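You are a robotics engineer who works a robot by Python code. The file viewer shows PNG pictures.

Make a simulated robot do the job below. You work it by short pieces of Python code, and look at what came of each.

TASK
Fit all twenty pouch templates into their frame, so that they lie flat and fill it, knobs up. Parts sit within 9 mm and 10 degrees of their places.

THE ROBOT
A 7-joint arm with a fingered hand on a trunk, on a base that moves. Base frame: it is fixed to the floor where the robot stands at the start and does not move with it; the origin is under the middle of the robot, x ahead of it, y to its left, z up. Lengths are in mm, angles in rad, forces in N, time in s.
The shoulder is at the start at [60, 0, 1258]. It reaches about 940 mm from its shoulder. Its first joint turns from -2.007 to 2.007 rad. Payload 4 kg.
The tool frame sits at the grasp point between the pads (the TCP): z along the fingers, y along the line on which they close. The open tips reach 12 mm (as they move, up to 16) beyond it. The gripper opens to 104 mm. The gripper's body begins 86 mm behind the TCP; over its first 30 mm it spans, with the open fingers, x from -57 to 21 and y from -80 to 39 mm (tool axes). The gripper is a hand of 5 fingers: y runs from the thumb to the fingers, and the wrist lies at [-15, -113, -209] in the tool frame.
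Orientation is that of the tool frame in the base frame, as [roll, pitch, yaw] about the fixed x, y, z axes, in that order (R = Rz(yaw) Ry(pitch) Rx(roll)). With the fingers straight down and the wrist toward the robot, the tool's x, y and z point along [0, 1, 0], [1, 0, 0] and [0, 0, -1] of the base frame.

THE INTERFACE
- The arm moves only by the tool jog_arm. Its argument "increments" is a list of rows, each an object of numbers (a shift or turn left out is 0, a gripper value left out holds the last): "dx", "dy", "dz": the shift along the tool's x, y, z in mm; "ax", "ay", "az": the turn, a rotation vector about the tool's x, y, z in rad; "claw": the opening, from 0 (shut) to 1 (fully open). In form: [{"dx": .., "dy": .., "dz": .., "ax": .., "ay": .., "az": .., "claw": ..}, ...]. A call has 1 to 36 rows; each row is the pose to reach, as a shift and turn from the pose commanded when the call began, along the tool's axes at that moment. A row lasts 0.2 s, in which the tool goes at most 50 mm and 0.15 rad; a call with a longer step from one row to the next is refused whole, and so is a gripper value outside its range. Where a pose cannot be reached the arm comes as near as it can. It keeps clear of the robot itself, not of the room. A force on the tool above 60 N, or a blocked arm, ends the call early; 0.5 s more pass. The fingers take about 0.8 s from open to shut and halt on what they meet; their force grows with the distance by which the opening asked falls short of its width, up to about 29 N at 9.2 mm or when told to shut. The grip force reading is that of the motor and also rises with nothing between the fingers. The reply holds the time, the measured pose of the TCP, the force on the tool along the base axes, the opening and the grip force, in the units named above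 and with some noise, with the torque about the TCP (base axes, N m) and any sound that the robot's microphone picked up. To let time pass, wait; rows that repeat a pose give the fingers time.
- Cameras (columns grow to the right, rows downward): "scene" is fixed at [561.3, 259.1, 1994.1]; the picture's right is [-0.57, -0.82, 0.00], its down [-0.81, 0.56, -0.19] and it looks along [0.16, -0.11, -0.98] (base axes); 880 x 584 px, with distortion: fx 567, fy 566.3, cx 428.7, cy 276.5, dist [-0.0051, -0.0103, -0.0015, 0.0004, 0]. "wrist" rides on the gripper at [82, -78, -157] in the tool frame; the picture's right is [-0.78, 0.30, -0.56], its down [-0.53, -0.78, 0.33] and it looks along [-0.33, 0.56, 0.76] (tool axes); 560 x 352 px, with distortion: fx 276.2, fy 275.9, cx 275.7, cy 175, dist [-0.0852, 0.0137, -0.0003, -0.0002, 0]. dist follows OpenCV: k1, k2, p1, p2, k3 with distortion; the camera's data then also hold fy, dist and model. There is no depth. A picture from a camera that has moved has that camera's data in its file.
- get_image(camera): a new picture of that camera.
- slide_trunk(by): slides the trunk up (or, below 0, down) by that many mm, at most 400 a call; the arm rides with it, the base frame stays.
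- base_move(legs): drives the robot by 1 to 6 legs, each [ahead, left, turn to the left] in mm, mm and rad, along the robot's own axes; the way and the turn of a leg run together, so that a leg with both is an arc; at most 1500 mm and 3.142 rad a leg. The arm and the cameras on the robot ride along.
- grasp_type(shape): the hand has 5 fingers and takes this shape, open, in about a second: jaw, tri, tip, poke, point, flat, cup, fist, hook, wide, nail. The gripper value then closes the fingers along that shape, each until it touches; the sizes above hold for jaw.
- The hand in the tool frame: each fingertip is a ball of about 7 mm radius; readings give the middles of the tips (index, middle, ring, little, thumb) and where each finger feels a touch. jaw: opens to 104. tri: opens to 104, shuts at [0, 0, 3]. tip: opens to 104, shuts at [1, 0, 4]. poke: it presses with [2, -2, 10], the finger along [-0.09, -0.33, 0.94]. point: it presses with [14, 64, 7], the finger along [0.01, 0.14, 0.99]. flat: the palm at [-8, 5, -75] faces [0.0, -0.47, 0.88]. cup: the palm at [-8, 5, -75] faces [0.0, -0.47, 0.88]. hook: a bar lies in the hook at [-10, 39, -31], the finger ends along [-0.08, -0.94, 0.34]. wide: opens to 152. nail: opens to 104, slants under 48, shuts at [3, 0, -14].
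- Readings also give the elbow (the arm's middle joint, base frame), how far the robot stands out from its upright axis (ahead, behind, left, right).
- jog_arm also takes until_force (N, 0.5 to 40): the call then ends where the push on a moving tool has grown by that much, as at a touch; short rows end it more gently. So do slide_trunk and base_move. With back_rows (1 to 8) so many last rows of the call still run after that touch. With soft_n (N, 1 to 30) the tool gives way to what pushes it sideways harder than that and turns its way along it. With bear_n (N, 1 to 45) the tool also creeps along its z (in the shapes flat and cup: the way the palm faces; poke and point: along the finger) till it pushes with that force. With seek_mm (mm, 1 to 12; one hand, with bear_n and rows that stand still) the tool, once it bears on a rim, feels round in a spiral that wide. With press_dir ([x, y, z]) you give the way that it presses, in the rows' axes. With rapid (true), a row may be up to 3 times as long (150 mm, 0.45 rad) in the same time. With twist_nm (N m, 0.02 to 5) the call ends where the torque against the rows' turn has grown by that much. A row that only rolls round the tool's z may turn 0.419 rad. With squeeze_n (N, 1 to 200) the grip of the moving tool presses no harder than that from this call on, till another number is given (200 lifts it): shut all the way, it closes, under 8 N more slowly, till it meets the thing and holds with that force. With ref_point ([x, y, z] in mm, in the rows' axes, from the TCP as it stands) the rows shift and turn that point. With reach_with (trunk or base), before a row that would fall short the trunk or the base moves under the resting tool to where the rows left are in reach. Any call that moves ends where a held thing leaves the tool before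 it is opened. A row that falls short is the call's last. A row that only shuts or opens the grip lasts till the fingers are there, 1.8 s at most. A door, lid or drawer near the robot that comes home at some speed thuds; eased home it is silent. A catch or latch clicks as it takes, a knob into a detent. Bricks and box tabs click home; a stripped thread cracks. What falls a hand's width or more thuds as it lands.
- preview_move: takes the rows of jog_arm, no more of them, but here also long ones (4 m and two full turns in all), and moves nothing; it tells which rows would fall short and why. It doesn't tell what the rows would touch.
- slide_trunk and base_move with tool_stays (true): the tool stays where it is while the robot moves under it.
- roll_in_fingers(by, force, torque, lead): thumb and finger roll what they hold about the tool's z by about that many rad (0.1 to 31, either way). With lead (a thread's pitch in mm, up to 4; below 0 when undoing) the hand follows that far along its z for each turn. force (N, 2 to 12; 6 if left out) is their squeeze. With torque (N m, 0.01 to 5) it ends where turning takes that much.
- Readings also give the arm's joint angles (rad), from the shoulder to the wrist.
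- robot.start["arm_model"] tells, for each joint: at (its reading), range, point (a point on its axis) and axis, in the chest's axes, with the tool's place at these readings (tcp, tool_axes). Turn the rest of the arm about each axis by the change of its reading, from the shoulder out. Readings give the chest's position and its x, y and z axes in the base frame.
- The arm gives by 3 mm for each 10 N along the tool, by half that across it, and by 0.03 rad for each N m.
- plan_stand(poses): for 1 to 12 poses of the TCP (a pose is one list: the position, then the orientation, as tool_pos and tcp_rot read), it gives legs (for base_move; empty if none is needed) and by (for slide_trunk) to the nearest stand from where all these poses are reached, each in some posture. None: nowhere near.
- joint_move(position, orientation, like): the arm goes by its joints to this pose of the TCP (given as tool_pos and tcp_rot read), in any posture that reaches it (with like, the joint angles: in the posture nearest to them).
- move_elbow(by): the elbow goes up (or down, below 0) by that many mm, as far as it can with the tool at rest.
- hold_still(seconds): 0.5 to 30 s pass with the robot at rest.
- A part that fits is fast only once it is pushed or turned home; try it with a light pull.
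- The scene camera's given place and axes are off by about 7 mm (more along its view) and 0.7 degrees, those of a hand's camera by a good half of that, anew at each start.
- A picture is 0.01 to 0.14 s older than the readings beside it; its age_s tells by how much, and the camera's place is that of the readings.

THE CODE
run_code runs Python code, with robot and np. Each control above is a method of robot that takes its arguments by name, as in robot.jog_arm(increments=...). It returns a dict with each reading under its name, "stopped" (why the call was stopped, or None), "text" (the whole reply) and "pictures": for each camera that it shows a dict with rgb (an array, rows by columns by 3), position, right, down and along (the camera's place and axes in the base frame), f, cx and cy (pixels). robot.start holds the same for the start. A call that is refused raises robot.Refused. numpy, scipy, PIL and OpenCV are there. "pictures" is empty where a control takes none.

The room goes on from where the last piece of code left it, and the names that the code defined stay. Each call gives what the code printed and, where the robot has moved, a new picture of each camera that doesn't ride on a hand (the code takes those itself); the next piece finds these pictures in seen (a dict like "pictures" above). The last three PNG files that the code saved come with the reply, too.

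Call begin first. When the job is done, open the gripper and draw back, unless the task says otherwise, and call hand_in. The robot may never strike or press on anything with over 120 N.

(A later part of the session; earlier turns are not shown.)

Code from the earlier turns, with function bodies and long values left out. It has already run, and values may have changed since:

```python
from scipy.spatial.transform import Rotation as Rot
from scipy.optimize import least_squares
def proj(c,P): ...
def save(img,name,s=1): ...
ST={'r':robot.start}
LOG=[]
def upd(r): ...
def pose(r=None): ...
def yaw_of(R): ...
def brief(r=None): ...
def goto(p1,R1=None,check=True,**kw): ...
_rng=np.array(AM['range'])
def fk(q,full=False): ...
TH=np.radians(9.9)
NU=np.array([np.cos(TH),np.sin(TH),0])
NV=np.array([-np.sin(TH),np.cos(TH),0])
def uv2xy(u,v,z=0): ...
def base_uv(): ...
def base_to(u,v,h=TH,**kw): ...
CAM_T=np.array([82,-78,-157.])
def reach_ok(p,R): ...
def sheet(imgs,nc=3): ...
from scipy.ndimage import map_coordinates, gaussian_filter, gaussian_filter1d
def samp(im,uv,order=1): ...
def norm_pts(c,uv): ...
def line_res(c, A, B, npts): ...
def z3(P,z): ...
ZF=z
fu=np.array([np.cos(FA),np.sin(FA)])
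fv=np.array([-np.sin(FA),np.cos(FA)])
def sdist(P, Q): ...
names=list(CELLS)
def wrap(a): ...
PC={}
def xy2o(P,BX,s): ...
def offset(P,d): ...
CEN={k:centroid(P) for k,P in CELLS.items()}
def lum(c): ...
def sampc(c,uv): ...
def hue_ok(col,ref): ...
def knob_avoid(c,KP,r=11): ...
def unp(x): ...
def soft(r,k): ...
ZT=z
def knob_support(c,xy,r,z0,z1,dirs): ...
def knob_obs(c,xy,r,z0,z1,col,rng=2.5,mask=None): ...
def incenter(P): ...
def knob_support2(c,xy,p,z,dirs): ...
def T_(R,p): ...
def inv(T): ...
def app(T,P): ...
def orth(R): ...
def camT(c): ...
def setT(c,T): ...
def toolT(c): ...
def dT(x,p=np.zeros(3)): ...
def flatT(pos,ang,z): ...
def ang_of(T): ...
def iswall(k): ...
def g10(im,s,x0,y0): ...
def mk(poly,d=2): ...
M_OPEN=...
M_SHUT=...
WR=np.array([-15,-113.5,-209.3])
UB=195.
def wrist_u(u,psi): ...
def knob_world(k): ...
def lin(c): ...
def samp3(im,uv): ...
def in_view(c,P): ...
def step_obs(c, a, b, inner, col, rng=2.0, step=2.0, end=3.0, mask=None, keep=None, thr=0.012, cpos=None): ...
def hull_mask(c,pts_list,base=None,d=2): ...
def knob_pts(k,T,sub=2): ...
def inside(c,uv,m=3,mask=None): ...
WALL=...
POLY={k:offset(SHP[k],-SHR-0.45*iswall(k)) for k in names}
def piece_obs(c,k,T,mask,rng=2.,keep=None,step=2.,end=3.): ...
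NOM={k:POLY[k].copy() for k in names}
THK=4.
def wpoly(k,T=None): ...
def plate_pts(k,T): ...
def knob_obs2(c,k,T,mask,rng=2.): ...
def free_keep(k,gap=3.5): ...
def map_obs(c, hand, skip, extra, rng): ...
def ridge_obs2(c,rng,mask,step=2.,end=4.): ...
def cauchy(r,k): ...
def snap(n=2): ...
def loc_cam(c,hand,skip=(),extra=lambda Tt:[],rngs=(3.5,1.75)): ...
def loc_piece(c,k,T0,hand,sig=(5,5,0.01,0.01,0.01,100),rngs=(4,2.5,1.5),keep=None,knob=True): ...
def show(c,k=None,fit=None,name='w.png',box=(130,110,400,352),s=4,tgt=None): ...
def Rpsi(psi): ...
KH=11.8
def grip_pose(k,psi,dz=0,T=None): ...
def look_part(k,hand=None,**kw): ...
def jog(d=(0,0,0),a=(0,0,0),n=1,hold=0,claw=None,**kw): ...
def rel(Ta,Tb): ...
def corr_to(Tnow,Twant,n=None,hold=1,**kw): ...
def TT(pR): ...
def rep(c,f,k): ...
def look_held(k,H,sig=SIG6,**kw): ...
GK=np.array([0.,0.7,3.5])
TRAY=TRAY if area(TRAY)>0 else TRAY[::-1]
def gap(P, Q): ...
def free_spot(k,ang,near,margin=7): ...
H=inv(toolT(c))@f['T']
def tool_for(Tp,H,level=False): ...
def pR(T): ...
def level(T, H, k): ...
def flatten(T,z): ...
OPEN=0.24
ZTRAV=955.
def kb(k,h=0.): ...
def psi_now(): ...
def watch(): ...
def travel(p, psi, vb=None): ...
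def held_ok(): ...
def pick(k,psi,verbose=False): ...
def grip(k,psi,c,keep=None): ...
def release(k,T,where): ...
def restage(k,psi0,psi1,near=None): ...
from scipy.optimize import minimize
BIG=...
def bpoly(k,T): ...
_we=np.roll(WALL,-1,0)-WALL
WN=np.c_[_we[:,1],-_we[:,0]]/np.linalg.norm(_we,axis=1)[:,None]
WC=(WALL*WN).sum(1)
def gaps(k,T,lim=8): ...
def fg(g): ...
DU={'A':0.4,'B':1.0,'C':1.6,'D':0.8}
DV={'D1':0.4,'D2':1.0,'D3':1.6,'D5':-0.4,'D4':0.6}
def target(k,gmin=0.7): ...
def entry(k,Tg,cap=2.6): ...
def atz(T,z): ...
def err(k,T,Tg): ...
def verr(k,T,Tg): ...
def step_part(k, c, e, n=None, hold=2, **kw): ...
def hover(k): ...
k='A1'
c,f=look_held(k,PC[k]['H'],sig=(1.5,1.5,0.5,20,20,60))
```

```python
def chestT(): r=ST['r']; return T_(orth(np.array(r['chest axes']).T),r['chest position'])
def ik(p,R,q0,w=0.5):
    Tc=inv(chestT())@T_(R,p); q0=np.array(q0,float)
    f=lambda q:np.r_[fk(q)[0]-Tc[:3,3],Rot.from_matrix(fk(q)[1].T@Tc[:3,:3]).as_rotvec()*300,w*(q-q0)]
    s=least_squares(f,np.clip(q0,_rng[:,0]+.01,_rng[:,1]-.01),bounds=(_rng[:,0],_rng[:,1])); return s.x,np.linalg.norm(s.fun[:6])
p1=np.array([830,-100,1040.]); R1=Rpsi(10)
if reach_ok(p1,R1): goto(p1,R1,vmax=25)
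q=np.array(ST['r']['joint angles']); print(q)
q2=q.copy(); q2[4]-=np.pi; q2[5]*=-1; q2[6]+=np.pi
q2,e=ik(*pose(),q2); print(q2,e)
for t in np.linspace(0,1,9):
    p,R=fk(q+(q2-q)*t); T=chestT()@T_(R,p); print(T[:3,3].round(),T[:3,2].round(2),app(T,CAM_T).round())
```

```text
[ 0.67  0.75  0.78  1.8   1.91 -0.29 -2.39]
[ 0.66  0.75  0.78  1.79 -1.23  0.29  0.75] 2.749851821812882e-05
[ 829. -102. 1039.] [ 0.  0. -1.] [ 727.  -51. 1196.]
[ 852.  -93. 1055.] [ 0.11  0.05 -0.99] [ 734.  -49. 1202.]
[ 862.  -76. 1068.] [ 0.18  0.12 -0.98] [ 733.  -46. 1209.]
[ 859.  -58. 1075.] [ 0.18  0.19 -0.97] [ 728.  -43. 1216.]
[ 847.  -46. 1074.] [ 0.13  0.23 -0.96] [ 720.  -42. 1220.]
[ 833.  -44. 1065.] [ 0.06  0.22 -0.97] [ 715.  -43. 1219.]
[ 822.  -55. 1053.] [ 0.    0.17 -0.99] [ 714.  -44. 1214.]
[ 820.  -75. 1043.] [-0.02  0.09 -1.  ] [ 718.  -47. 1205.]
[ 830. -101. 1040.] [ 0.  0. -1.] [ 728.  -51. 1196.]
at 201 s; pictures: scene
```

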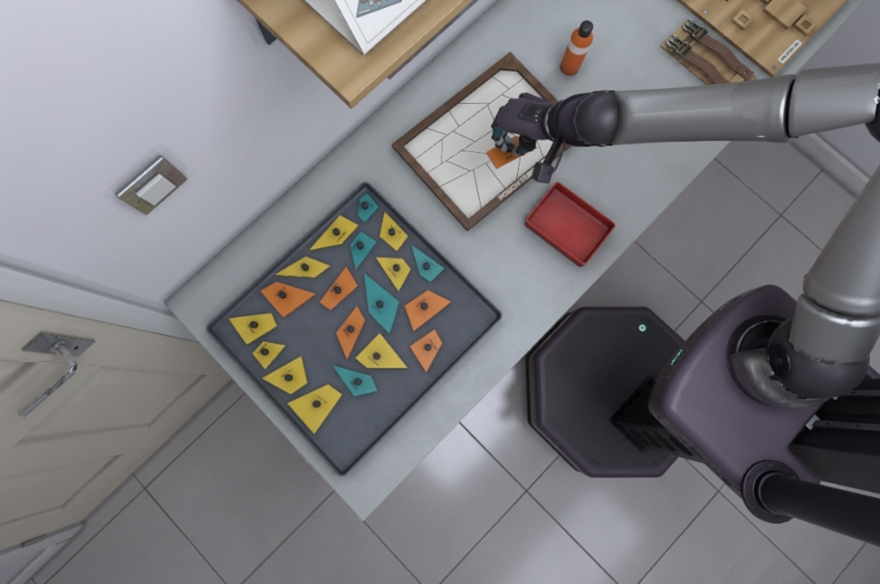

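```python
r=ST['r']
r=upd(robot.joint_move(position=r['tool_pos'],orientation=r['tcp_rot'],like=[float(a) for a in q2])); brief(); print(r['joint angles'])
r=upd(robot.slide_trunk(by=-130)); brief(); print(r['chest position'],r['joint angles'],r['elbow'])
p,R=pose(); goto([900,-60,ZTRAV-10],Rpsi(20)); print(ST['r']['joint angles'],ST['r']['elbow'],ST['r']['chest position'])
H=PC[k]['H']
for i in range(6):
    c,f=look_held(k,H,sig=(2,2,1,40,40,100),rngs=(3,1.5)); H=inv(toolT(c))@f['T']
    print(ST['r']['time'],ST['r']['width'],ST['r']['finger_force'],app(H,kb(k,KH)),(H[:2,2]*1e3).round(),np.degrees(np.arctan2(H[1,0],H[0,0])).round(2),f['mad'],f['em'])
    upd(robot.hold_still(seconds=1.5))
PC[k]['H']=H
show(c,k,f,box=(170,140,370,330),s=5)
```

```text
Traceback (most recent call last):
  File "code41", line 3, in <module>
    r=upd(robot.joint_move(position=r['tool_pos'],orientation=r['tcp_rot'],like=[float(a) for a in q2])); brief(); print(r['joint angles'])
          ~~~~~~~~~~~~~~~~^^^^^^^^^^^^^^^^^^^^^^^^^^^^^^^^^^^^^^^^^^^^^^^^^^^^^^^^^^^^^^^^^^^^^^^^^^^^^
Refused: it found no way there; nothing moved
at 201 s; pictures: scene
```

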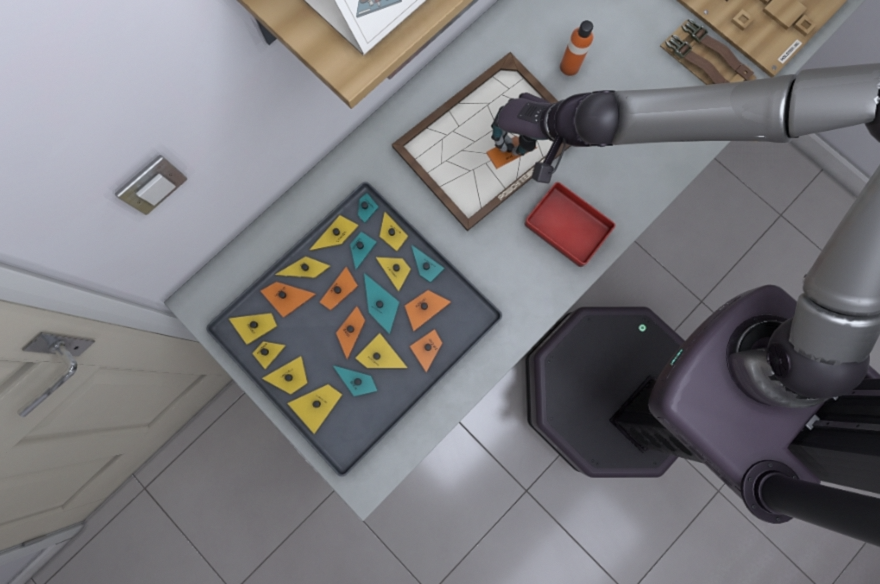

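```python
def eul(R): return [float(a) for a in Rot.from_matrix(R).as_euler('xyz')]
done=False
for p1,psi in [([800,-100,1060],0),([760,-140,1060],-10),([850,-100,1060],20),([700,-120,1080],0)]:
    qq,e=ik(np.array(p1,float),Rpsi(psi),[0.3,0.6,0.3,1.8,-0.7,0.2,0.7]); print(qq,e)
    try:
        r=upd(robot.joint_move(position=[float(a) for a in p1],orientation=eul(Rpsi(psi)),like=[float(a) for a in qq])); done=True; print(r['text']); break
    except robot.Refused as ex: print(ex)
```

```text
[ 0.24  0.5   0.27  1.91 -0.76  0.14  0.68] 0.0005476227039628933
it found no way there; nothing moved
[-0.    0.39 -0.08  2.06 -0.73  0.06  0.84] 0.004111206179989723
it found no way there; nothing moved
[ 0.7   0.79  0.83  1.67 -0.71  0.34  0.05] 0.0027490459627947553
it found no way there; nothing moved
[ 0.34  0.23  0.33  2.23 -0.72  0.07  0.66] 0.0007792958027077162
it found no way there; nothing moved
at 201 s; pictures: scene
```

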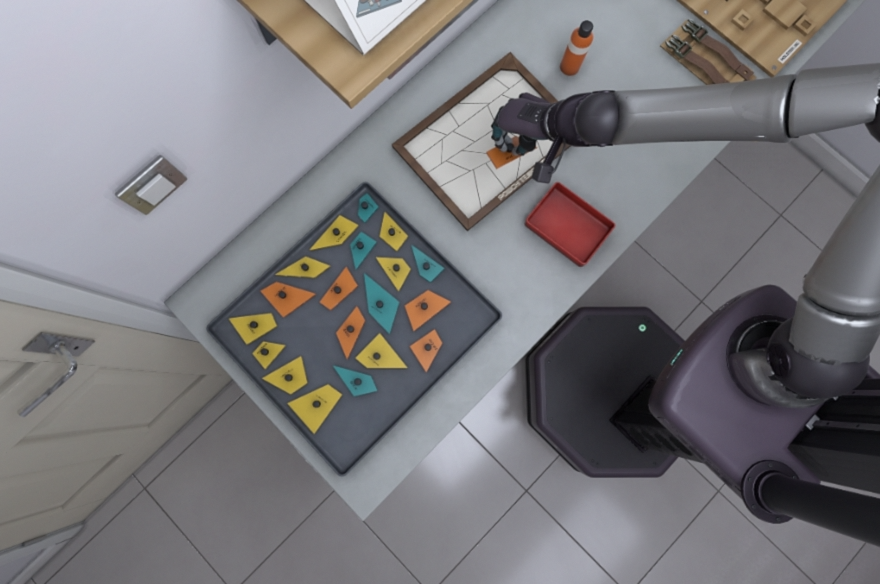

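```python
def follow(qs):
    T0=T_(*fk(np.array(ST['r']['joint angles']))[::-1]); rows=[]
    for q_ in qs:
        x=rel(T0,T_(*fk(q_)[::-1])); rows.append(dict(zip(['dx','dy','dz','ax','ay','az'],map(float,np.r_[x[:3],x[3:]*1e-3]))))
        T=chestT()@T_(*fk(q_)[::-1]); assert T[2,3]>1000 and T[0,3]<950 and T[2,2]<-0.75,(T[:3,3],T[:3,2])
    t=robot.preview_move(increments=rows)['text']; assert t.startswith('every'),t
    r=upd(robot.jog_arm(increments=rows)); brief(); print(r['joint angles'],r['elbow'])
q=np.array(ST['r']['joint angles']); qa=q.copy(); qa[4]=0.2; qa[6]=q[6]+1.7; qa[5]=-0.33
follow([q+(qa-q)*t for t in np.linspace(0,1,21)[1:]])
```

```text
t 205.8 p [ 906.6  -77.1 1112.2] yaw 17.40 zax [ 419.9  149.2 -895.2] F [0.2, 0.0, 0.6] w 6.3 ff 4.1 stop None
[0.827, 0.904, 1.044, 1.796, 0.538, -0.405, -1.218] [509.5, -362.2, 1432.8]
at 206 s; pictures: scene
```

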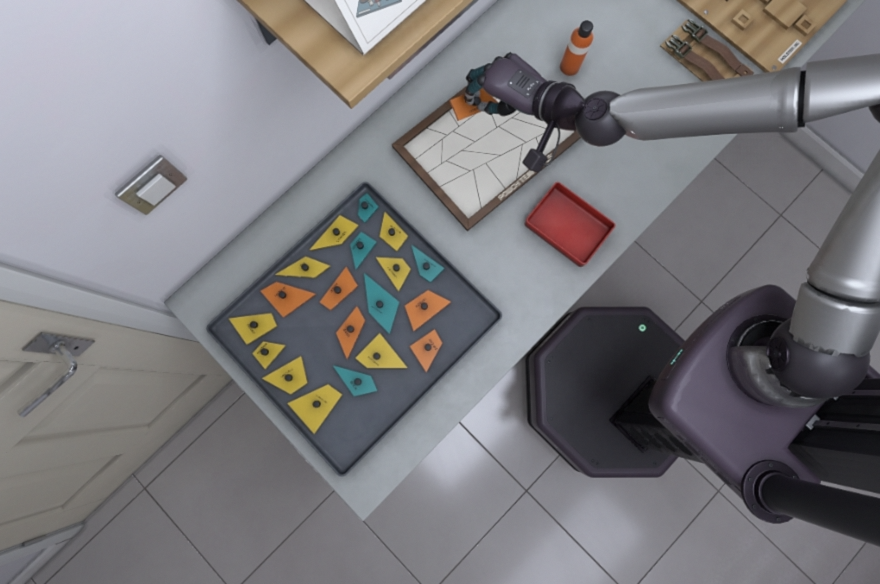

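```python
q=np.array(ST['r']['joint angles']); qa=q.copy(); qa[4]=-0.7; qa[6]=q[6]+1.24
follow([q+(qa-q)*t for t in np.linspace(0,1,17)[1:]])
q=np.array(ST['r']['joint angles']); qa=q.copy(); qa[5]=0.35
follow([q+(qa-q)*t for t in np.linspace(0,1,13)[1:]])
```

```text
Traceback (most recent call last):
  File "code44", line 3, in <module>
    follow([q+(qa-q)*t for t in np.linspace(0,1,17)[1:]])
    ~~~~~~^^^^^^^^^^^^^^^^^^^^^^^^^^^^^^^^^^^^^^^^^^^^^^^
  File "code43", line 6, in follow
    T=chestT()@T_(*fk(q_)[::-1]); assert T[2,3]>1000 and T[0,3]<950 and T[2,2]<-0.75,(T[:3,3],T[:3,2])
                                         ^^^^^^^^^^^^^^^^^^^^^^^^^^^^^^^^^^^^^^^^^^^
AssertionError: (array([ 908.33,  -22.03, 1168.26]), array([ 0.52,  0.42, -0.75]))
at 206 s; pictures: none, as the robot has not moved
```

```python
q=np.array(ST['r']['joint angles']); qa=q.copy(); qa[5]=0.3
follow([q+(qa-q)*t for t in np.linspace(0,1,13)[1:]])
q=np.array(ST['r']['joint angles'])
if q[5]>0.1 and q[4]>-0.6:
    qa=q.copy(); qa[4]=-0.9; qa[6]=q[6]+(q[4]+0.9)
    follow([q+(qa-q)*t for t in np.linspace(0,1,17)[1:]])
```

```text
t 208.7 p [ 782.1   27.2 1103. ] yaw 44.03 zax [ -61.3  456.1 -887.8] F [-0.4, -0.2, 0.0] w 6.3 ff 4.0 stop None
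[0.819, 0.892, 1.035, 1.792, 0.553, 0.309, -1.223] [512.0, -355.1, 1436.3]
t 212.4 p [ 804.3  -47.1 1049.4] yaw 32.86 zax [ -45.1  157.2 -986.5] F [-0.4, -0.3, -0.9] w 7.6 ff 4.5 stop None
[0.538, 0.675, 0.595, 1.796, 0.461, 0.229, -0.927] [499.8, -273.0, 1487.2]
at 212 s; pictures: scene
```

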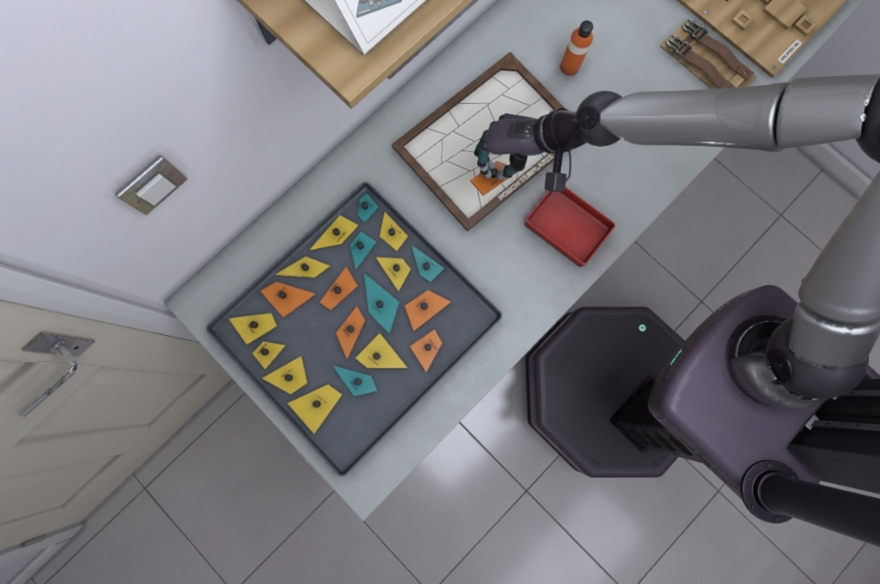

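```python
goto([900,-50,1080],Rpsi(22)); print(ST['r']['joint angles'])
r=upd(robot.slide_trunk(by=-130)); brief(); print(r['chest position'],r['joint angles'],r['elbow'])
goto([930,-40,ZTRAV-10],Rpsi(25)); print(ST['r']['joint angles'],ST['r']['elbow'],ST['r']['chest position'])
H=PC[k]['H']
for i in range(7):
    c,f=look_held(k,H,sig=(2,2,1,40,40,100),rngs=(4,2.5,1.5)); H=inv(toolT(c))@f['T']
    print(ST['r']['time'],ST['r']['width'],ST['r']['finger_force'],app(H,kb(k,KH)),(H[:2,2]*1e3).round(),np.degrees(np.arctan2(H[1,0],H[0,0])).round(2),f['mad'],f['em'])
    upd(robot.hold_still(seconds=1.5))
PC[k]['H']=H
show(c,k,f,box=(170,140,370,330),s=5)
```

```text
[0.187, 0.717, 0.22, 1.435, 0.295, 0.422, -0.677]
t 216.9 p [899.1 -51.5 950.9] yaw 31.93 zax [    1.1     3.1 -1000. ] F [-0.4, -0.2, -0.2] w 7.6 ff 4.2 stop None
[235.2, -205.2, 1085.4] [0.173, 0.717, 0.201, 1.436, 0.325, 0.422, -0.698] [524.5, -195.9, 1347.4]
[0.157, 0.819, 0.201, 1.274, 0.298, 0.501, -0.714] [548.0, -191.5, 1323.7] [235.3, -205.1, 1085.4]
217.8 7.6 4.5 [-0.9  -1.25  4.64] [-73.  57.] 121.34 0.26 [None, -0.18, -0.02, -0.06]
219.3 7.6 3.8 [-1.03 -1.22  4.7 ] [-86.  63.] 121.08 0.25 [None, -0.04, -0.0, -0.1]
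220.8 7.6 4.3 [-0.06 -0.61  3.25] [-34.  54.] 123.44 0.08 [0.13, 0.06, 0.02, 0.01]
222.3 6.6 3.9 [ 0.21 -0.78  2.96] [-47.  55.] 121.87 0.09 [0.08, 0.03, 0.01, -0.01]
223.8 6.6 4.1 [ 0.19 -0.83  2.86] [-51.  54.] 121.74 0.08 [0.04, 0.06, 0.01, 0.01]
225.3 6.6 4.2 [ 0.23 -0.9   2.7 ] [-52.  56.] 121.78 0.1 [0.02, 0.01, 0.0, -0.02]
226.8 6.6 3.8 [ 0.22 -0.89  2.71] [-53.  56.] 121.74 0.08 [0.01, 0.03, -0.0, -0.01]
at 228 s; pictures: scene, w.png
```

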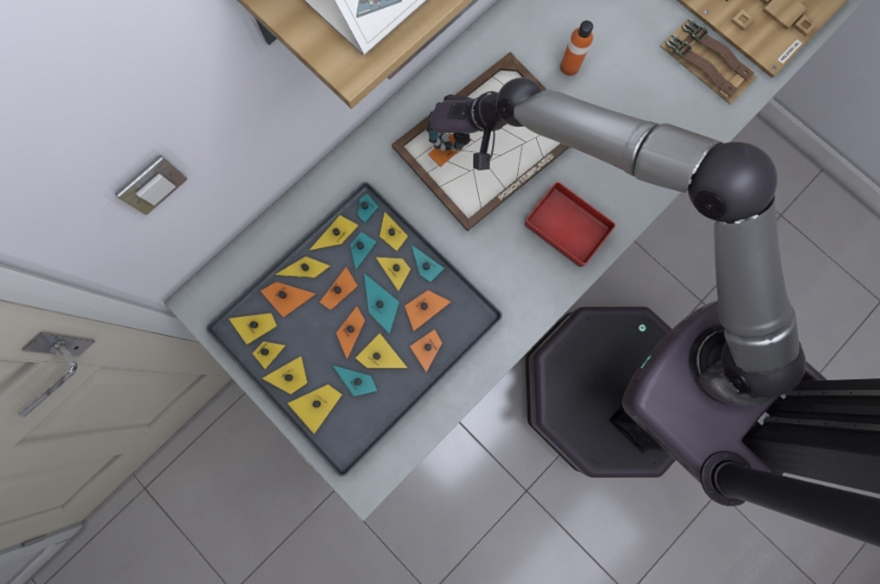

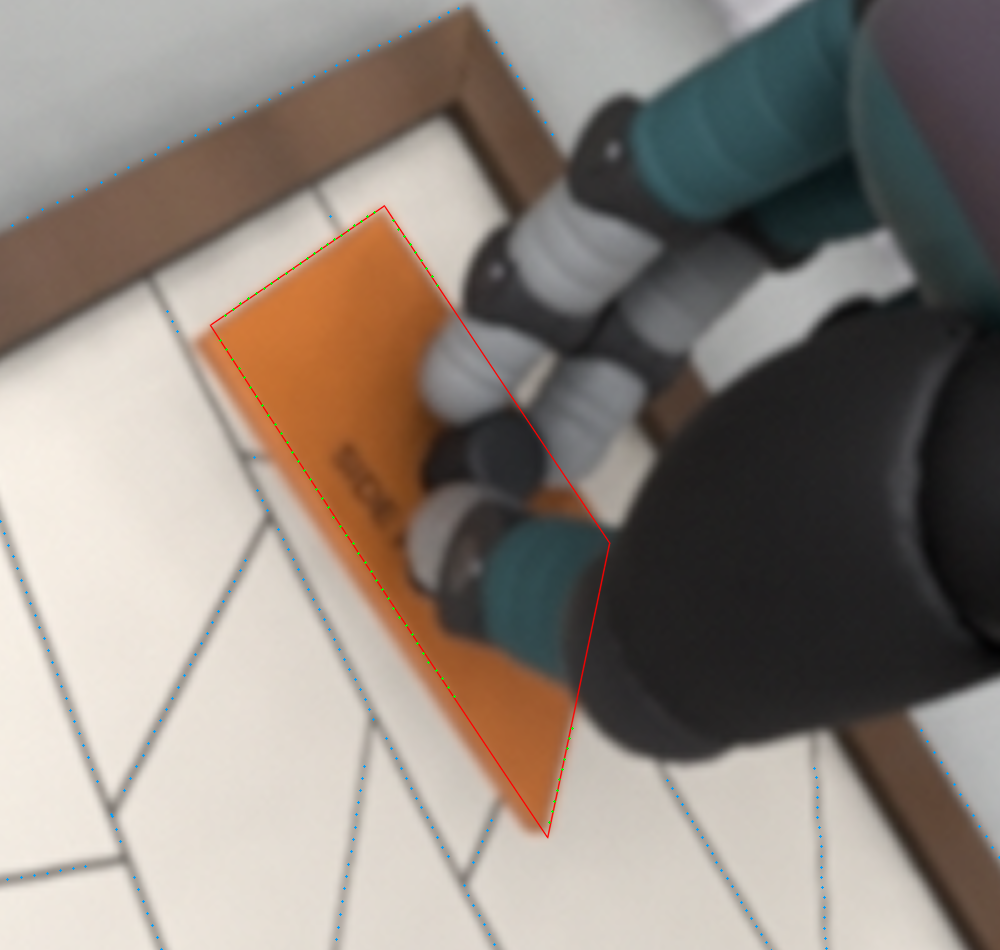

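```python
goto([915,-125,ZTRAV-10],Rpsi(25)); goto([915,-125,903],Rpsi(25),vmax=15)
r=jog((0,0,18),n=24,until_force=2.); brief()
c,f=look_held(k,H,sig=(2,2,1,40,40,100),rngs=(4,2.5,1.5)); rep(c,f,k); im1=show(c,k,f,None,box=(170,140,370,330),s=4)
print(toolT(c)[:3,3])
upd(robot.jog_arm(increments=[{'claw':x} for x in [0.05,0.08,0.11,0.14,0.18,OPEN,OPEN]])); brief()
jog((0,0,-24),n=4,hold=1)
PC[k]['T']=flatten(f['T'],ZF+6); PC[k]['where']='frame'
c,f=look_part(k); im2=show(c,k,f,None,box=(170,140,370,330),s=4); print(f['x'],f['mad'],f['em']); PC[k]['T']=f['T']
save(sheet([im1,im2],2),'w.png')
```

```text
t 235.7 p [ 913.9 -124.1  891.5] yaw 34.91 zax [    6.6     2.1 -1000. ] F [0.1, -0.5, 1.3] w 7.4 ff 4.5 stop stopped in row 19: the force on the tool changed by as much as was asked; the commanded pose now lies on the row's line, as far along as the tool got
cam (555, 0.05, array([ 0.1, -0.7,  0.1, -0.5,  0.1, -0.3])) | n [ 9 10 21 54] mad 0.05 knob in tool [ 0.77 -1.27  2.51] ang in tool -31.02 z 876.82 tilt [11. -2.] sd [ 0.3  0.1  0.5 13.  12.   6.8]
[ 914.68 -123.96  891.14]
t 238.1 p [ 914.  -124.1  891.5] yaw 34.96 zax [    6.9    -0.1 -1000. ] F [0.4, 0.7, -0.7] w 25.1 ff 0.1 stop None
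[ 0.63  0.73  0.   -0.    0.    2.39] 0.07 [0.3, -0.11, 0.13, -0.02]
at 240 s; pictures: scene, w.png
```

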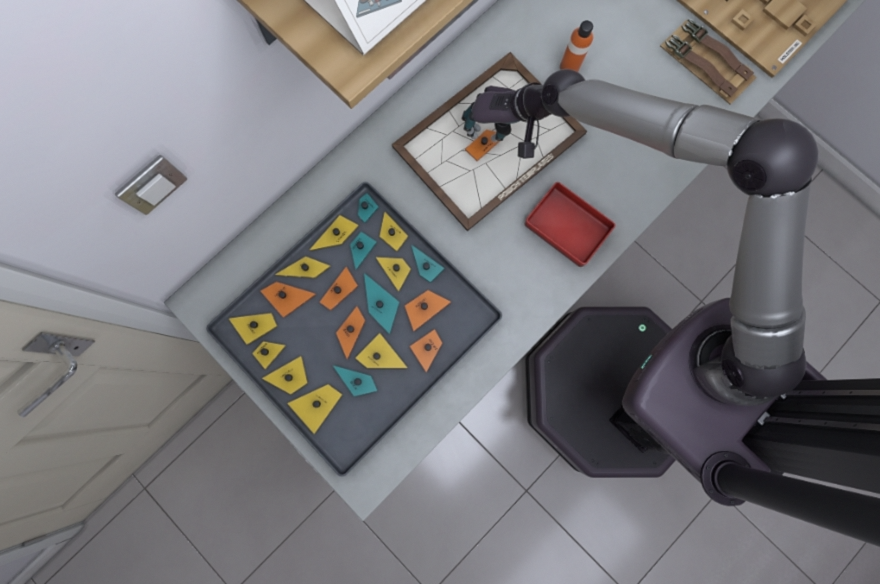

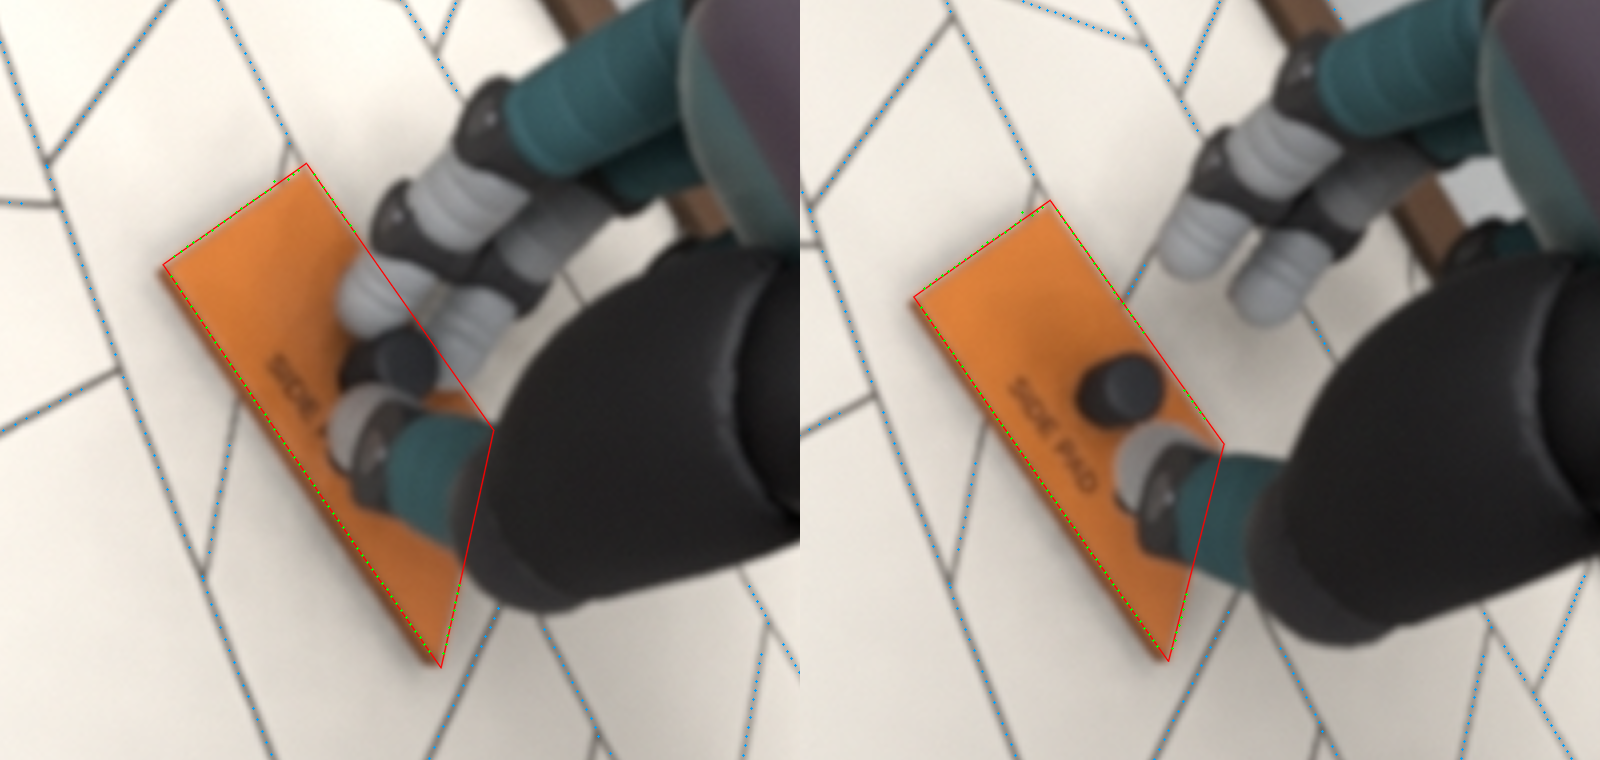

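```python
THK=6.
WV=[c]
for psi in [65,25,-15,-55]:
    p,R=grip_pose(k,psi,35); goto(p+R[:,0]*-15,R); watch(); c,f=look_part(k); WV.append(c); print(psi,ST['r']['joint angles'],ST['r']['elbow'],f['x'],f['em'],c['info'])
def sil_obs(c,a,b,inner,col,rng=2.,step=2.,end=3.,mask=None,keep=None):
    # rising steps, in the colour channel the part lacks, from the part to the white floor
    Ln=np.linalg.norm(b-a); t=np.arange(end,Ln-end,step)/Ln
    P=a+(b-a)*t[:,None]; P=P[in_view(c,P)]
    if keep is not None and len(P): P=P[keep(P)]
    if len(P)==0: return np.zeros((0,2)),np.zeros(0)
    uv=proj(c,P); m=inside(c,uv,3,mask); P=P[m]; uv=uv[m]
    if len(P)==0: return np.zeros((0,2)),np.zeros(0)
    d=proj(c,P+(b-a)/Ln)-uv; d/=np.linalg.norm(d,axis=1)[:,None]; n=np.c_[-d[:,1],d[:,0]]
    if ((proj(c,P+(inner-P)*0.01)-uv)*n).sum()>0: n=-n
    s=np.arange(-rng-3,rng+3.01,0.25); G=uv[:,None]+n[:,None]*s[None,:,None]; ch=lin(c)[...,int(np.argmin(col))]
    pr=sum(samp(ch,G+d[:,None]*k) for k in(-.8,0,.8))/3
    g=gaussian_filter1d(pr,2.,axis=1,order=1,mode='nearest')*4
    k=g[:,12:-12].argmax(1)+12; ar=np.arange(len(P)); y0,y1,y2=g[ar,k-1],g[ar,k],g[ar,k+1]
    off=s[k]+0.25*np.clip(0.5*(y0-y2)/np.minimum(y0-2*y1+y2,-1e-9),-1,1); Q=uv+n*off[:,None]
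    out=samp3(c['rgb'],Q+3*n)
    ok=(k>12)&(k<len(s)-13)&(y1>0.045)&inside(c,Q,3,mask)&inside(c,Q+3*n,1,mask)&inside(c,Q-2*n,1,mask)&(out.min(1)>125)&(out.max(1)-out.min(1)<32)&hue_ok(samp3(c['rgb'],Q-3*n),col)
    return Q[ok],off[ok]
T=PC[k]['T']; Pl=z3(POLY[k],0); rowsS=[];rowsT=[];KK=[]
for c in WV:
    m=hull_mask(c,[knob_pts(k,T)],M_OPEN); P3=app(T,Pl)
    for i in range(4):
        a,b=P3[i],P3[(i+1)%4]; d=(b-a)[:2]/np.linalg.norm(b-a); n=np.array([d[1],-d[0]]); sl=(c['position'][:2]-a[:2])@n/(c['position'][2]-a[2])
        dz=np.array([0,0,-THK*(sl>0)]); Q,_=sil_obs(c,a+dz,b+dz,P3.mean(0)+dz,PC[k]['col'],mask=m)
        if len(Q)>3: rowsS.append((c,i,sl,Q))
        if sl>0.2:
            Q=step_obs(c,a,b,P3.mean(0),PC[k]['col'],1.5,mask=m)
            if len(Q)>3: rowsT.append((c,i,sl,Q))
    o=knob_obs2(c,k,T,M_OPEN); 
    if o is not None: KK.append((c,o))
def eo(x,row,top):
    c,i,sl,Q=row; Tn=dT([x[0],x[1],x[3]-6,0,0,x[2]],T[:3,3])@T; dz=[0,0,-x[3]*(sl>0 and not top)]
    return line_res(c,np.tile(app(Tn,Pl[i]+dz),(len(Q),1)),np.tile(app(Tn,Pl[(i+1)%4]+dz),(len(Q),1)),norm_pts(c,Q))
def ff(x):
    Tn=dT([x[0],x[1],x[3]-6,0,0,x[2]],T[:3,3])@T
    return cauchy(np.r_[np.concatenate([eo(x,r,False)-x[4] for r in rowsS]),np.concatenate([(proj(c,app(Tn,o[0]))*o[1]).sum(1)-o[2] for c,o in KK])],0.3)
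s=least_squares(ff,[0,0,0,6,0.]); print(s.x)
print('sil',[(r[1],round(r[2],2),round(float(np.median(eo(s.x,r,False))),2),len(r[3])) for r in rowsS])
print('top',[(r[1],round(r[2],2),round(float(np.median(eo(s.x,r,True))),2),len(r[3])) for r in rowsT])
c0=WV[0]; r0=rowsS[0]; print('sign: outward shift gives',np.median(line_res(c0,np.tile(app(T,Pl[0]),(1,1)),np.tile(app(T,Pl[1]),(1,1)),norm_pts(c0,proj(c0,app(T,(Pl[0]+Pl[1])/2*1.05))[None]))))
```

```text
65 [0.489, 1.072, 0.538, 0.953, 0.19, 1.051, -1.456] [585.9, -289.1, 1253.5] [ 0.18 -0.46  0.    0.    0.    0.65] [0.57, -0.21, 0.1, -0.05] (686, 0.07, array([ 0.5, -0.9,  0.1, -2. ,  1.1,  0.8]))
25 [0.424, 0.829, 0.346, 1.351, 0.302, 0.49, -0.923] [540.9, -258.8, 1320.6] [ 0.11 -0.1   0.   -0.    0.   -0.34] [0.17, -0.19, 0.16, -0.05] (651, 0.05, array([-0.1, -0.7, -0.3, -0.1,  0.6,  0.2]))
-15 [-0.171, 0.738, -0.358, 1.522, 0.335, 0.29, -0.042] [513.9, -114.8, 1345.3] [  0.43  -0.58  -0.     0.     0.   -10.24] [-0.37, -0.32, -0.15, -0.26] (645, 0.04, array([ 0.4,  0.1,  0.2,  0.6, -0.4, -0.5]))
-55 [-0.649, 1.033, -1.009, 1.395, 0.405, 0.675, 0.815] [496.4, 25.7, 1264.2] [ 0.01 -0.51  0.   -0.    0.   -3.26] [0.15, 0.12, 0.04, 0.04] (651, 0.04, array([ 0.1, -0.1,  0.1, -0.2, -1.1,  0.1]))
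[ 0.31 -0.31 -1.63  5.36  0.34]
sil [(0, np.float64(-0.6), 0.42, 6), (1, np.float64(-0.62), 0.13, 21), (2, np.float64(0.01), 0.53, 16), (3, np.float64(0.44), 0.22, 40), (0, np.float64(-0.19), 0.74, 19), (1, np.float64(-0.53), 0.09, 20), (2, np.float64(-0.39), 0.34, 16), (3, np.float64(0.34), 0.32, 40), (0, np.float64(-0.49), 0.35, 8), (1, np.float64(-0.56), 0.1, 24), (2, np.float64(-0.06), 0.53, 15), (3, np.float64(0.38), 0.27, 40), (0, np.float64(-0.64), 0.39, 9), (1, np.float64(-0.37), 0.16, 28), (2, np.float64(0.22), 0.39, 16), (3, np.float64(0.21), 0.44, 30), (0, np.float64(-0.55), 0.46, 16), (1, np.float64(-0.05), 0.55, 18), (2, np.float64(0.31), 0.37, 16), (3, np.float64(-0.12), 0.59, 39)]
top [(3, np.float64(0.44), -0.06, 40), (3, np.float64(0.34), -0.19, 40), (3, np.float64(0.38), -0.16, 40), (2, np.float64(0.22), -0.74, 16), (3, np.float64(0.21), -0.74, 29), (2, np.float64(0.31), -0.46, 16)]
sign: outward shift gives 1.730720223541382
at 248 s; pictures: scene
```

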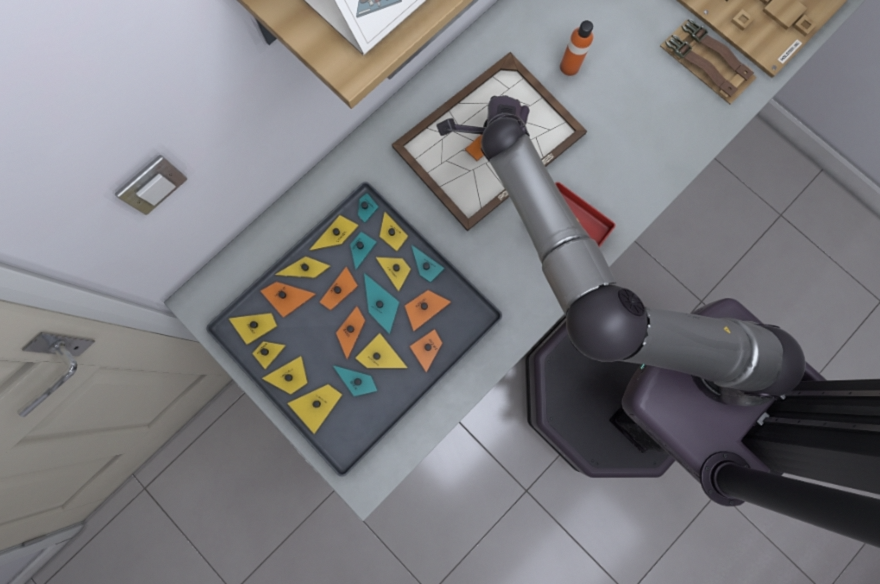

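```python
THK=5.5
def piece_obs(c,k,T,mask,rng=2.,keep=None,step=2.,end=3.):
    Pl=z3(POLY[k],0); P3=app(T,Pl); A=[];B=[];Q=[];I=[];N=[]; col=PC[k]['col']; nz=T[:3,2]
    ontray=sdist(TRAY,P3[:,:2]).max()<10 and T[2,3]<ZT+45
    for i in range(len(P3)):
        i2=(i+1)%len(P3); a,b=P3[i],P3[i2]; n=np.cross(b-a,nz); n/=np.linalg.norm(n); v=c['position']-(a+b)/2; sl=(v@n)/(v@nz)
        q=step_obs(c,a,b,P3.mean(0),col,rng,step,end,mask,keep)
        if not ontray and in_view(c,P3).all():
            m=(a+b)/2; u0=proj(c,m); d2=proj(c,m+(b-a)*0.01)-u0; d2/=np.linalg.norm(d2); n2=np.array([-d2[1],d2[0]])
            if (proj(c,m+n)-u0)@n2<0: n2=-n2
            band=max(0,(proj(c,m-nz*THK)-u0)@n2)
            if len(q):
                out=samp3(c['rgb'],q+n2*(band+3)); white=(out.min(1)>125)&(out.max(1)-out.min(1)<32)
                fall=samp(lum(c),q-2*n2)-samp(lum(c),q+1.5*n2)
                good=np.where(white,(band>2.8)&(fall>22),(band<0.7)|(fall>18))
                q=q[good]
            dz=np.array([0,0,-THK*(sl>0)]); qs,_=sil_obs(c,app(T,Pl[i]+dz),app(T,Pl[i2]+dz),app(T,Pl.mean(0)+dz),col,rng,step,end,mask,keep)
            qs=qs-n2*(0.55-0.6*min(abs(sl),0.7))*(1 if T[2,3]<ZF+THK+3 else 0.6)
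            A+=[Pl[i]+dz]*len(qs);B+=[Pl[i2]+dz]*len(qs);Q+=list(qs);I+=[i]*len(qs)
        A+=[Pl[i]]*len(q);B+=[Pl[i2]]*len(q);Q+=list(q);I+=[i]*len(q)
    if not Q: return None
    return np.array(A),np.array(B),norm_pts(c,np.array(Q)),np.array(Q),np.array(I)
PC[k]['T']=atz(T,ZF+THK)
for c in WV:
    f=loc_piece(c,k,PC[k]['T'],M_OPEN); print(f['x'],f['mad'],f['em'],f['n'])
PC[k]['T']=f['T']
def hinfo(H,k): return '%s tilt %s ang %.2f'%(app(H,kb(k,KH)),(H[:2,2]*1e3).round(),np.degrees(np.arctan2(H[1,0],H[0,0])))
def trial(claw,sq,psi=20):
    p,R=grip_pose(k,psi,24); goto(p,R,vmax=20); c,f=look_part(k); PC[k]['T']=f['T']
    corr_to(toolT(c),TT(grip_pose(k,psi)),until_force=3.)
    c,f=look_part(k); e=app(inv(toolT(c))@f['T'],kb(k,KH))-GK; jog(e,hold=1); c,f=look_part(k)
    H=inv(toolT(c))@f['T']; print('trial',claw,sq,'before',hinfo(H,k))
    upd(robot.jog_arm(increments=[{'claw':x} for x in ([0.2,0.16,0.12,0.09,claw,claw,claw] if claw else [0,0,0])],squeeze_n=sq)); PC[k]['where']='hand'
    for i,mv in enumerate([(0,0,0),(0,0,-15),(0,0,0),(0,0,0),'turn','back',(0,0,0),(0,0,10)]):
        if mv=='turn': jog((0,0,0),(0,0,0.6),n=6,hold=1)
        elif mv=='back': jog((0,0,0),(0,0,-0.6),n=6,hold=1)
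        elif any(mv): jog(mv,n=3,hold=1)
        else: upd(robot.hold_still(seconds=3))
        c,f=look_held(k,H,sig=(2,2,1,40,40,100),rngs=(4,2.5,1.5)); H=inv(toolT(c))@f['T']
        print('  ',ST['r']['time'],ST['r']['width'],ST['r']['finger_force'],hinfo(H,k),f['mad'])
    jog((0,0,9),n=12,until_force=1.5)
    c,f=look_held(k,H,sig=(2,2,1,40,40,100),rngs=(3,1.5)); H=inv(toolT(c))@f['T']; print('   down',hinfo(H,k),app(f['T'],kb(k))[2]-ZF)
    f0=loc_piece(c,k,flatten(f['T'],ZF+THK),M_SHUT,rngs=(2,1.5))
    PC[k]['T']=f0['T']; PC[k]['where']='frame'
    upd(robot.jog_arm(increments=[{'claw':x} for x in [0.08,0.11,0.14,0.18,OPEN,OPEN]])); jog((0,0,-24),n=4,hold=1)
    c,f=look_part(k); print('   release',toolT(c)[:3,:3].T@f['x'][:3],f['x'][5]); PC[k]['T']=f['T']
trial(0.05,200)
trial(0,12)
```

```text
[ 0.31 -0.35 -0.   -0.    0.   -1.77] 0.08 [0.08, -0.15, 0.03, -0.01] [  8  28  21 106]
[ 0.29 -0.41  0.    0.    0.    0.47] 0.12 [0.09, -0.19, 0.06, -0.04] [26 29 21 54]
[ 0.32 -0.33 -0.   -0.    0.   -2.65] 0.1 [0.03, -0.22, 0.02, -0.06] [11 34 21 54]
[ 0.26 -0.38 -0.   -0.    0.   -4.13] 0.1 [0.13, -0.15, 0.04, -0.07] [14 40 21 38]
[ 0.29 -0.37  0.   -0.    0.   -2.63] 0.12 [0.14, -0.07, 0.07, 0.03] [25 45 22 53]
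trial 0.05 200 before [-0.18  0.05  3.1 ] tilt [-0. -3.] ang 115.93
   258.8 11.1 18.5 [0.56 4.89 3.28] tilt [12. 24.] ang 119.46 0.11
   259.9 11.0 18.2 [-0.01  5.01  3.55] tilt [-44.  59.] ang 118.95 0.09
   262.9 11.2 18.8 [-0.2   4.9   3.26] tilt [-58.  64.] ang 118.15 0.07
   265.9 11.2 14.9 [-0.12  4.15  2.88] tilt [-62.  56.] ang 117.78 0.07
   267.7 11.1 16.1 [-0.18  3.98  3.36] tilt [-86.  48.] ang 115.65 0.07
   269.9 12.4 16.4 [-0.62  4.35  4.08] tilt [-89.  28.] ang 118.07 0.09
   272.9 13.1 17.1 [-0.6   4.92  4.46] tilt [-82.  39.] ang 118.42 0.07
   274.1 13.0 17.1 [-0.09  4.57  3.81] tilt [-58.  41.] ang 118.54 0.09
   down [-0.04  4.63  4.36] tilt [-23.  58.] ang 116.36 6.348199185847193
   release [ 0.16 -0.38 -0.  ] 111.47354910669965
trial 0 12 before [-0.59  0.26  3.42] tilt [ 1. -4.] ang 109.93
   287.0 5.3 11.8 [-1.37  1.13  3.66] tilt [11. 12.] ang 111.37 0.11
   288.1 4.7 11.5 [-1.49  0.86  3.77] tilt [-9. 26.] ang 111.45 0.08
   291.1 4.7 12.2 [-1.52  0.84  3.65] tilt [-13.  29.] ang 111.36 0.07
   294.1 5.0 12.3 [-1.53  0.62  3.62] tilt [-15.  42.] ang 110.16 0.07
   296.1 5.0 12.4 [-1.42  0.71  3.51] tilt [-11.  54.] ang 110.42 0.06
   298.0 5.4 12.4 [-1.61  0.37  3.73] tilt [-6. 44.] ang 110.88 0.07
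   301.0 3.5 12.3 [-1.52  0.4   3.91] tilt [-10.  19.] ang 109.84 0.05
   302.0 5.2 12.7 [-1.37  0.52  4.4 ] tilt [-1. 24.] ang 110.14 0.07
   down [-1.45  0.54  4.35] tilt [-1. 18.] ang 110.42 4.964982657671726
   release [-0.27  0.05  0.  ] 48.38098738144784
at 308 s; pictures: scene
```

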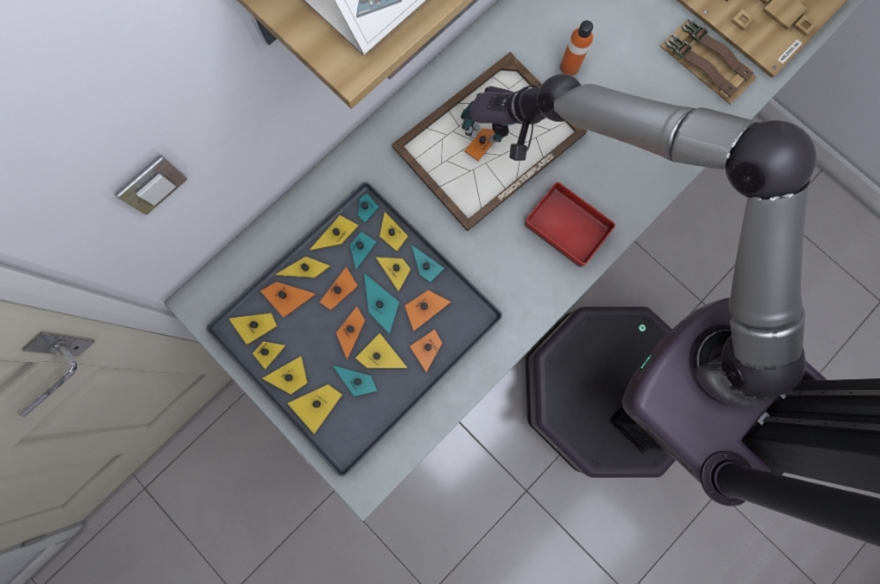

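```python
def trial(sq,opening,psi=20,hand=None):
    p,R=grip_pose(k,psi,24); goto(p,R,vmax=20); c,f=look_part(k); PC[k]['T']=f['T']
    corr_to(toolT(c),TT(grip_pose(k,psi)),until_force=3.)
    c,f=look_part(k); e=app(inv(toolT(c))@f['T'],kb(k,KH))-GK; jog(e,hold=1); c,f=look_part(k)
    H=inv(toolT(c))@f['T']; print('trial',sq,opening,'before',hinfo(H,k))
    upd(robot.jog_arm(increments=[{'claw':0}]*3,squeeze_n=sq)); PC[k]['where']='hand'
    for i,mv in enumerate([(0,0,0),(0,0,-15),(0,0,0),(0,0,0),'turn','back',(0,0,0),(0,0,10)]):
        if mv=='turn': jog((0,0,0),(0,0,0.6),n=6,hold=1)
        elif mv=='back': jog((0,0,0),(0,0,-0.6),n=6,hold=1)
        elif any(mv): jog(mv,n=3,hold=1)
        else: upd(robot.hold_still(seconds=3))
        c,f=look_held(k,H,sig=(2,2,1,40,40,100),rngs=(4,2.5,1.5)); H=inv(toolT(c))@f['T']
        print('  ',ST['r']['time'],ST['r']['width'],ST['r']['finger_force'],hinfo(H,k),f['mad'])
    jog((0,0,9),n=12,until_force=1.5)
    c,f=look_held(k,H,sig=(2,2,1,40,40,100),rngs=(3,1.5)); H=inv(toolT(c))@f['T']; print('   down',hinfo(H,k),app(f['T'],kb(k))[2]-ZF)
    f0=loc_piece(c,k,flatten(f['T'],ZF+THK),M_SHUT,rngs=(2,1.5))
    PC[k]['T']=f0['T']; PC[k]['where']='frame'
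    upd(robot.jog_arm(increments=[{'claw':x} for x in opening])); jog((0,0,-24),n=4,hold=1)
    c,f=look_part(k); print('   release',toolT(c)[:3,:3].T@f['x'][:3],f['x'][5]); PC[k]['T']=f['T']
trial(3,[OPEN]*3)
trial(4.5,[OPEN]*3)
trial(3,[0.05,0.08,0.11,0.14,0.18,OPEN,OPEN])
```

```text
trial 3 [0.24, 0.24, 0.24] before [-0.78  0.9   2.81] tilt [-2.  4.] ang 106.86
   315.3 6.6 2.9 [-0.77  0.51  3.83] tilt [ 6. -1.] ang 107.51 0.09
   316.4 5.7 2.7 [-0.79  0.86  4.25] tilt [ -7. -19.] ang 108.63 0.05
   319.4 5.7 3.5 [-0.72  0.83  4.21] tilt [ -2. -20.] ang 108.71 0.05
   322.4 8.0 3.5 [-0.91  0.65  4.57] tilt [ 3. 16.] ang 108.28 0.05
   324.2 8.0 3.0 [-0.76  0.76  4.17] tilt [ 6. 36.] ang 108.59 0.1
   325.9 8.0 3.3 [-0.78  0.67  4.22] tilt [ 4. 33.] ang 108.61 0.08
   328.9 8.0 3.0 [-0.72  0.66  4.1 ] tilt [ 8. 36.] ang 108.70 0.06
   330.0 8.1 2.7 [-0.4   0.12  3.75] tilt [-8. 26.] ang 106.93 0.06
   down [-0.76  0.38  3.89] tilt [4. 0.] ang 107.20 4.7196410013166314
   release [-0.03 -0.06  0.  ] -1.9336645458111588
trial 4.5 [0.24, 0.24, 0.24] before [0.24 0.75 2.95] tilt [ 2. -1.] ang 107.47
   343.4 7.5 4.4 [-0.49  0.55  3.19] tilt [11. -1.] ang 109.42 0.08
   344.4 5.4 4.6 [-0.86  0.37  3.46] tilt [ 24. -15.] ang 107.92 0.07
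   347.4 5.4 4.2 [-0.92  0.4   3.68] tilt [ 24. -20.] ang 107.90 0.08
   350.4 4.9 4.4 [-0.59  0.63  3.92] tilt [21.  9.] ang 108.67 0.06
   352.1 4.9 5.0 [-0.5   0.59  3.52] tilt [13. 21.] ang 108.57 0.1
   354.1 4.9 4.4 [-0.82  0.59  3.89] tilt [14. 17.] ang 107.63 0.09
   357.1 4.9 4.6 [-0.83  0.64  4.05] tilt [16. 14.] ang 107.58 0.07
   358.2 4.9 4.7 [-0.64  0.56  3.99] tilt [ 9. 11.] ang 107.41 0.08
   down [-0.42  0.34  3.68] tilt [4. 0.] ang 109.50 4.76692833509378
   release [ 0.02 -0.1   0.  ] 2.307290633790812
trial 3 [0.05, 0.08, 0.11, 0.14, 0.18, 0.24, 0.24] before [0.02 0.86 2.92] tilt [ 6. -1.] ang 109.68
   371.5 5.2 3.4 [-0.6   1.05  3.61] tilt [12. -5.] ang 107.43 0.07
   372.6 5.2 3.3 [-0.52  0.81  3.45] tilt [33.  3.] ang 110.01 0.06
   375.6 4.7 3.3 [-0.62  0.85  3.54] tilt [23. 16.] ang 108.39 0.06
   378.6 4.7 2.4 [-0.64  0.85  3.54] tilt [22. 18.] ang 108.37 0.06
   380.6 5.2 3.2 [-0.27  1.02  3.3 ] tilt [12. 10.] ang 109.02 0.09
   382.5 5.2 3.1 [-0.23  0.93  3.44] tilt [16.  7.] ang 109.18 0.06
   385.5 5.2 2.5 [-0.23  0.94  3.5 ] tilt [17.  6.] ang 109.17 0.07
   386.5 5.2 2.7 [-0.07  0.83  3.57] tilt [18. -6.] ang 108.92 0.04
   down [-0.42  1.11  3.78] tilt [15. -5.] ang 109.02 4.4653231420816155
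   release [-0.14  0.02 -0.  ] -3.442898819530384
at 393 s; pictures: scene
```

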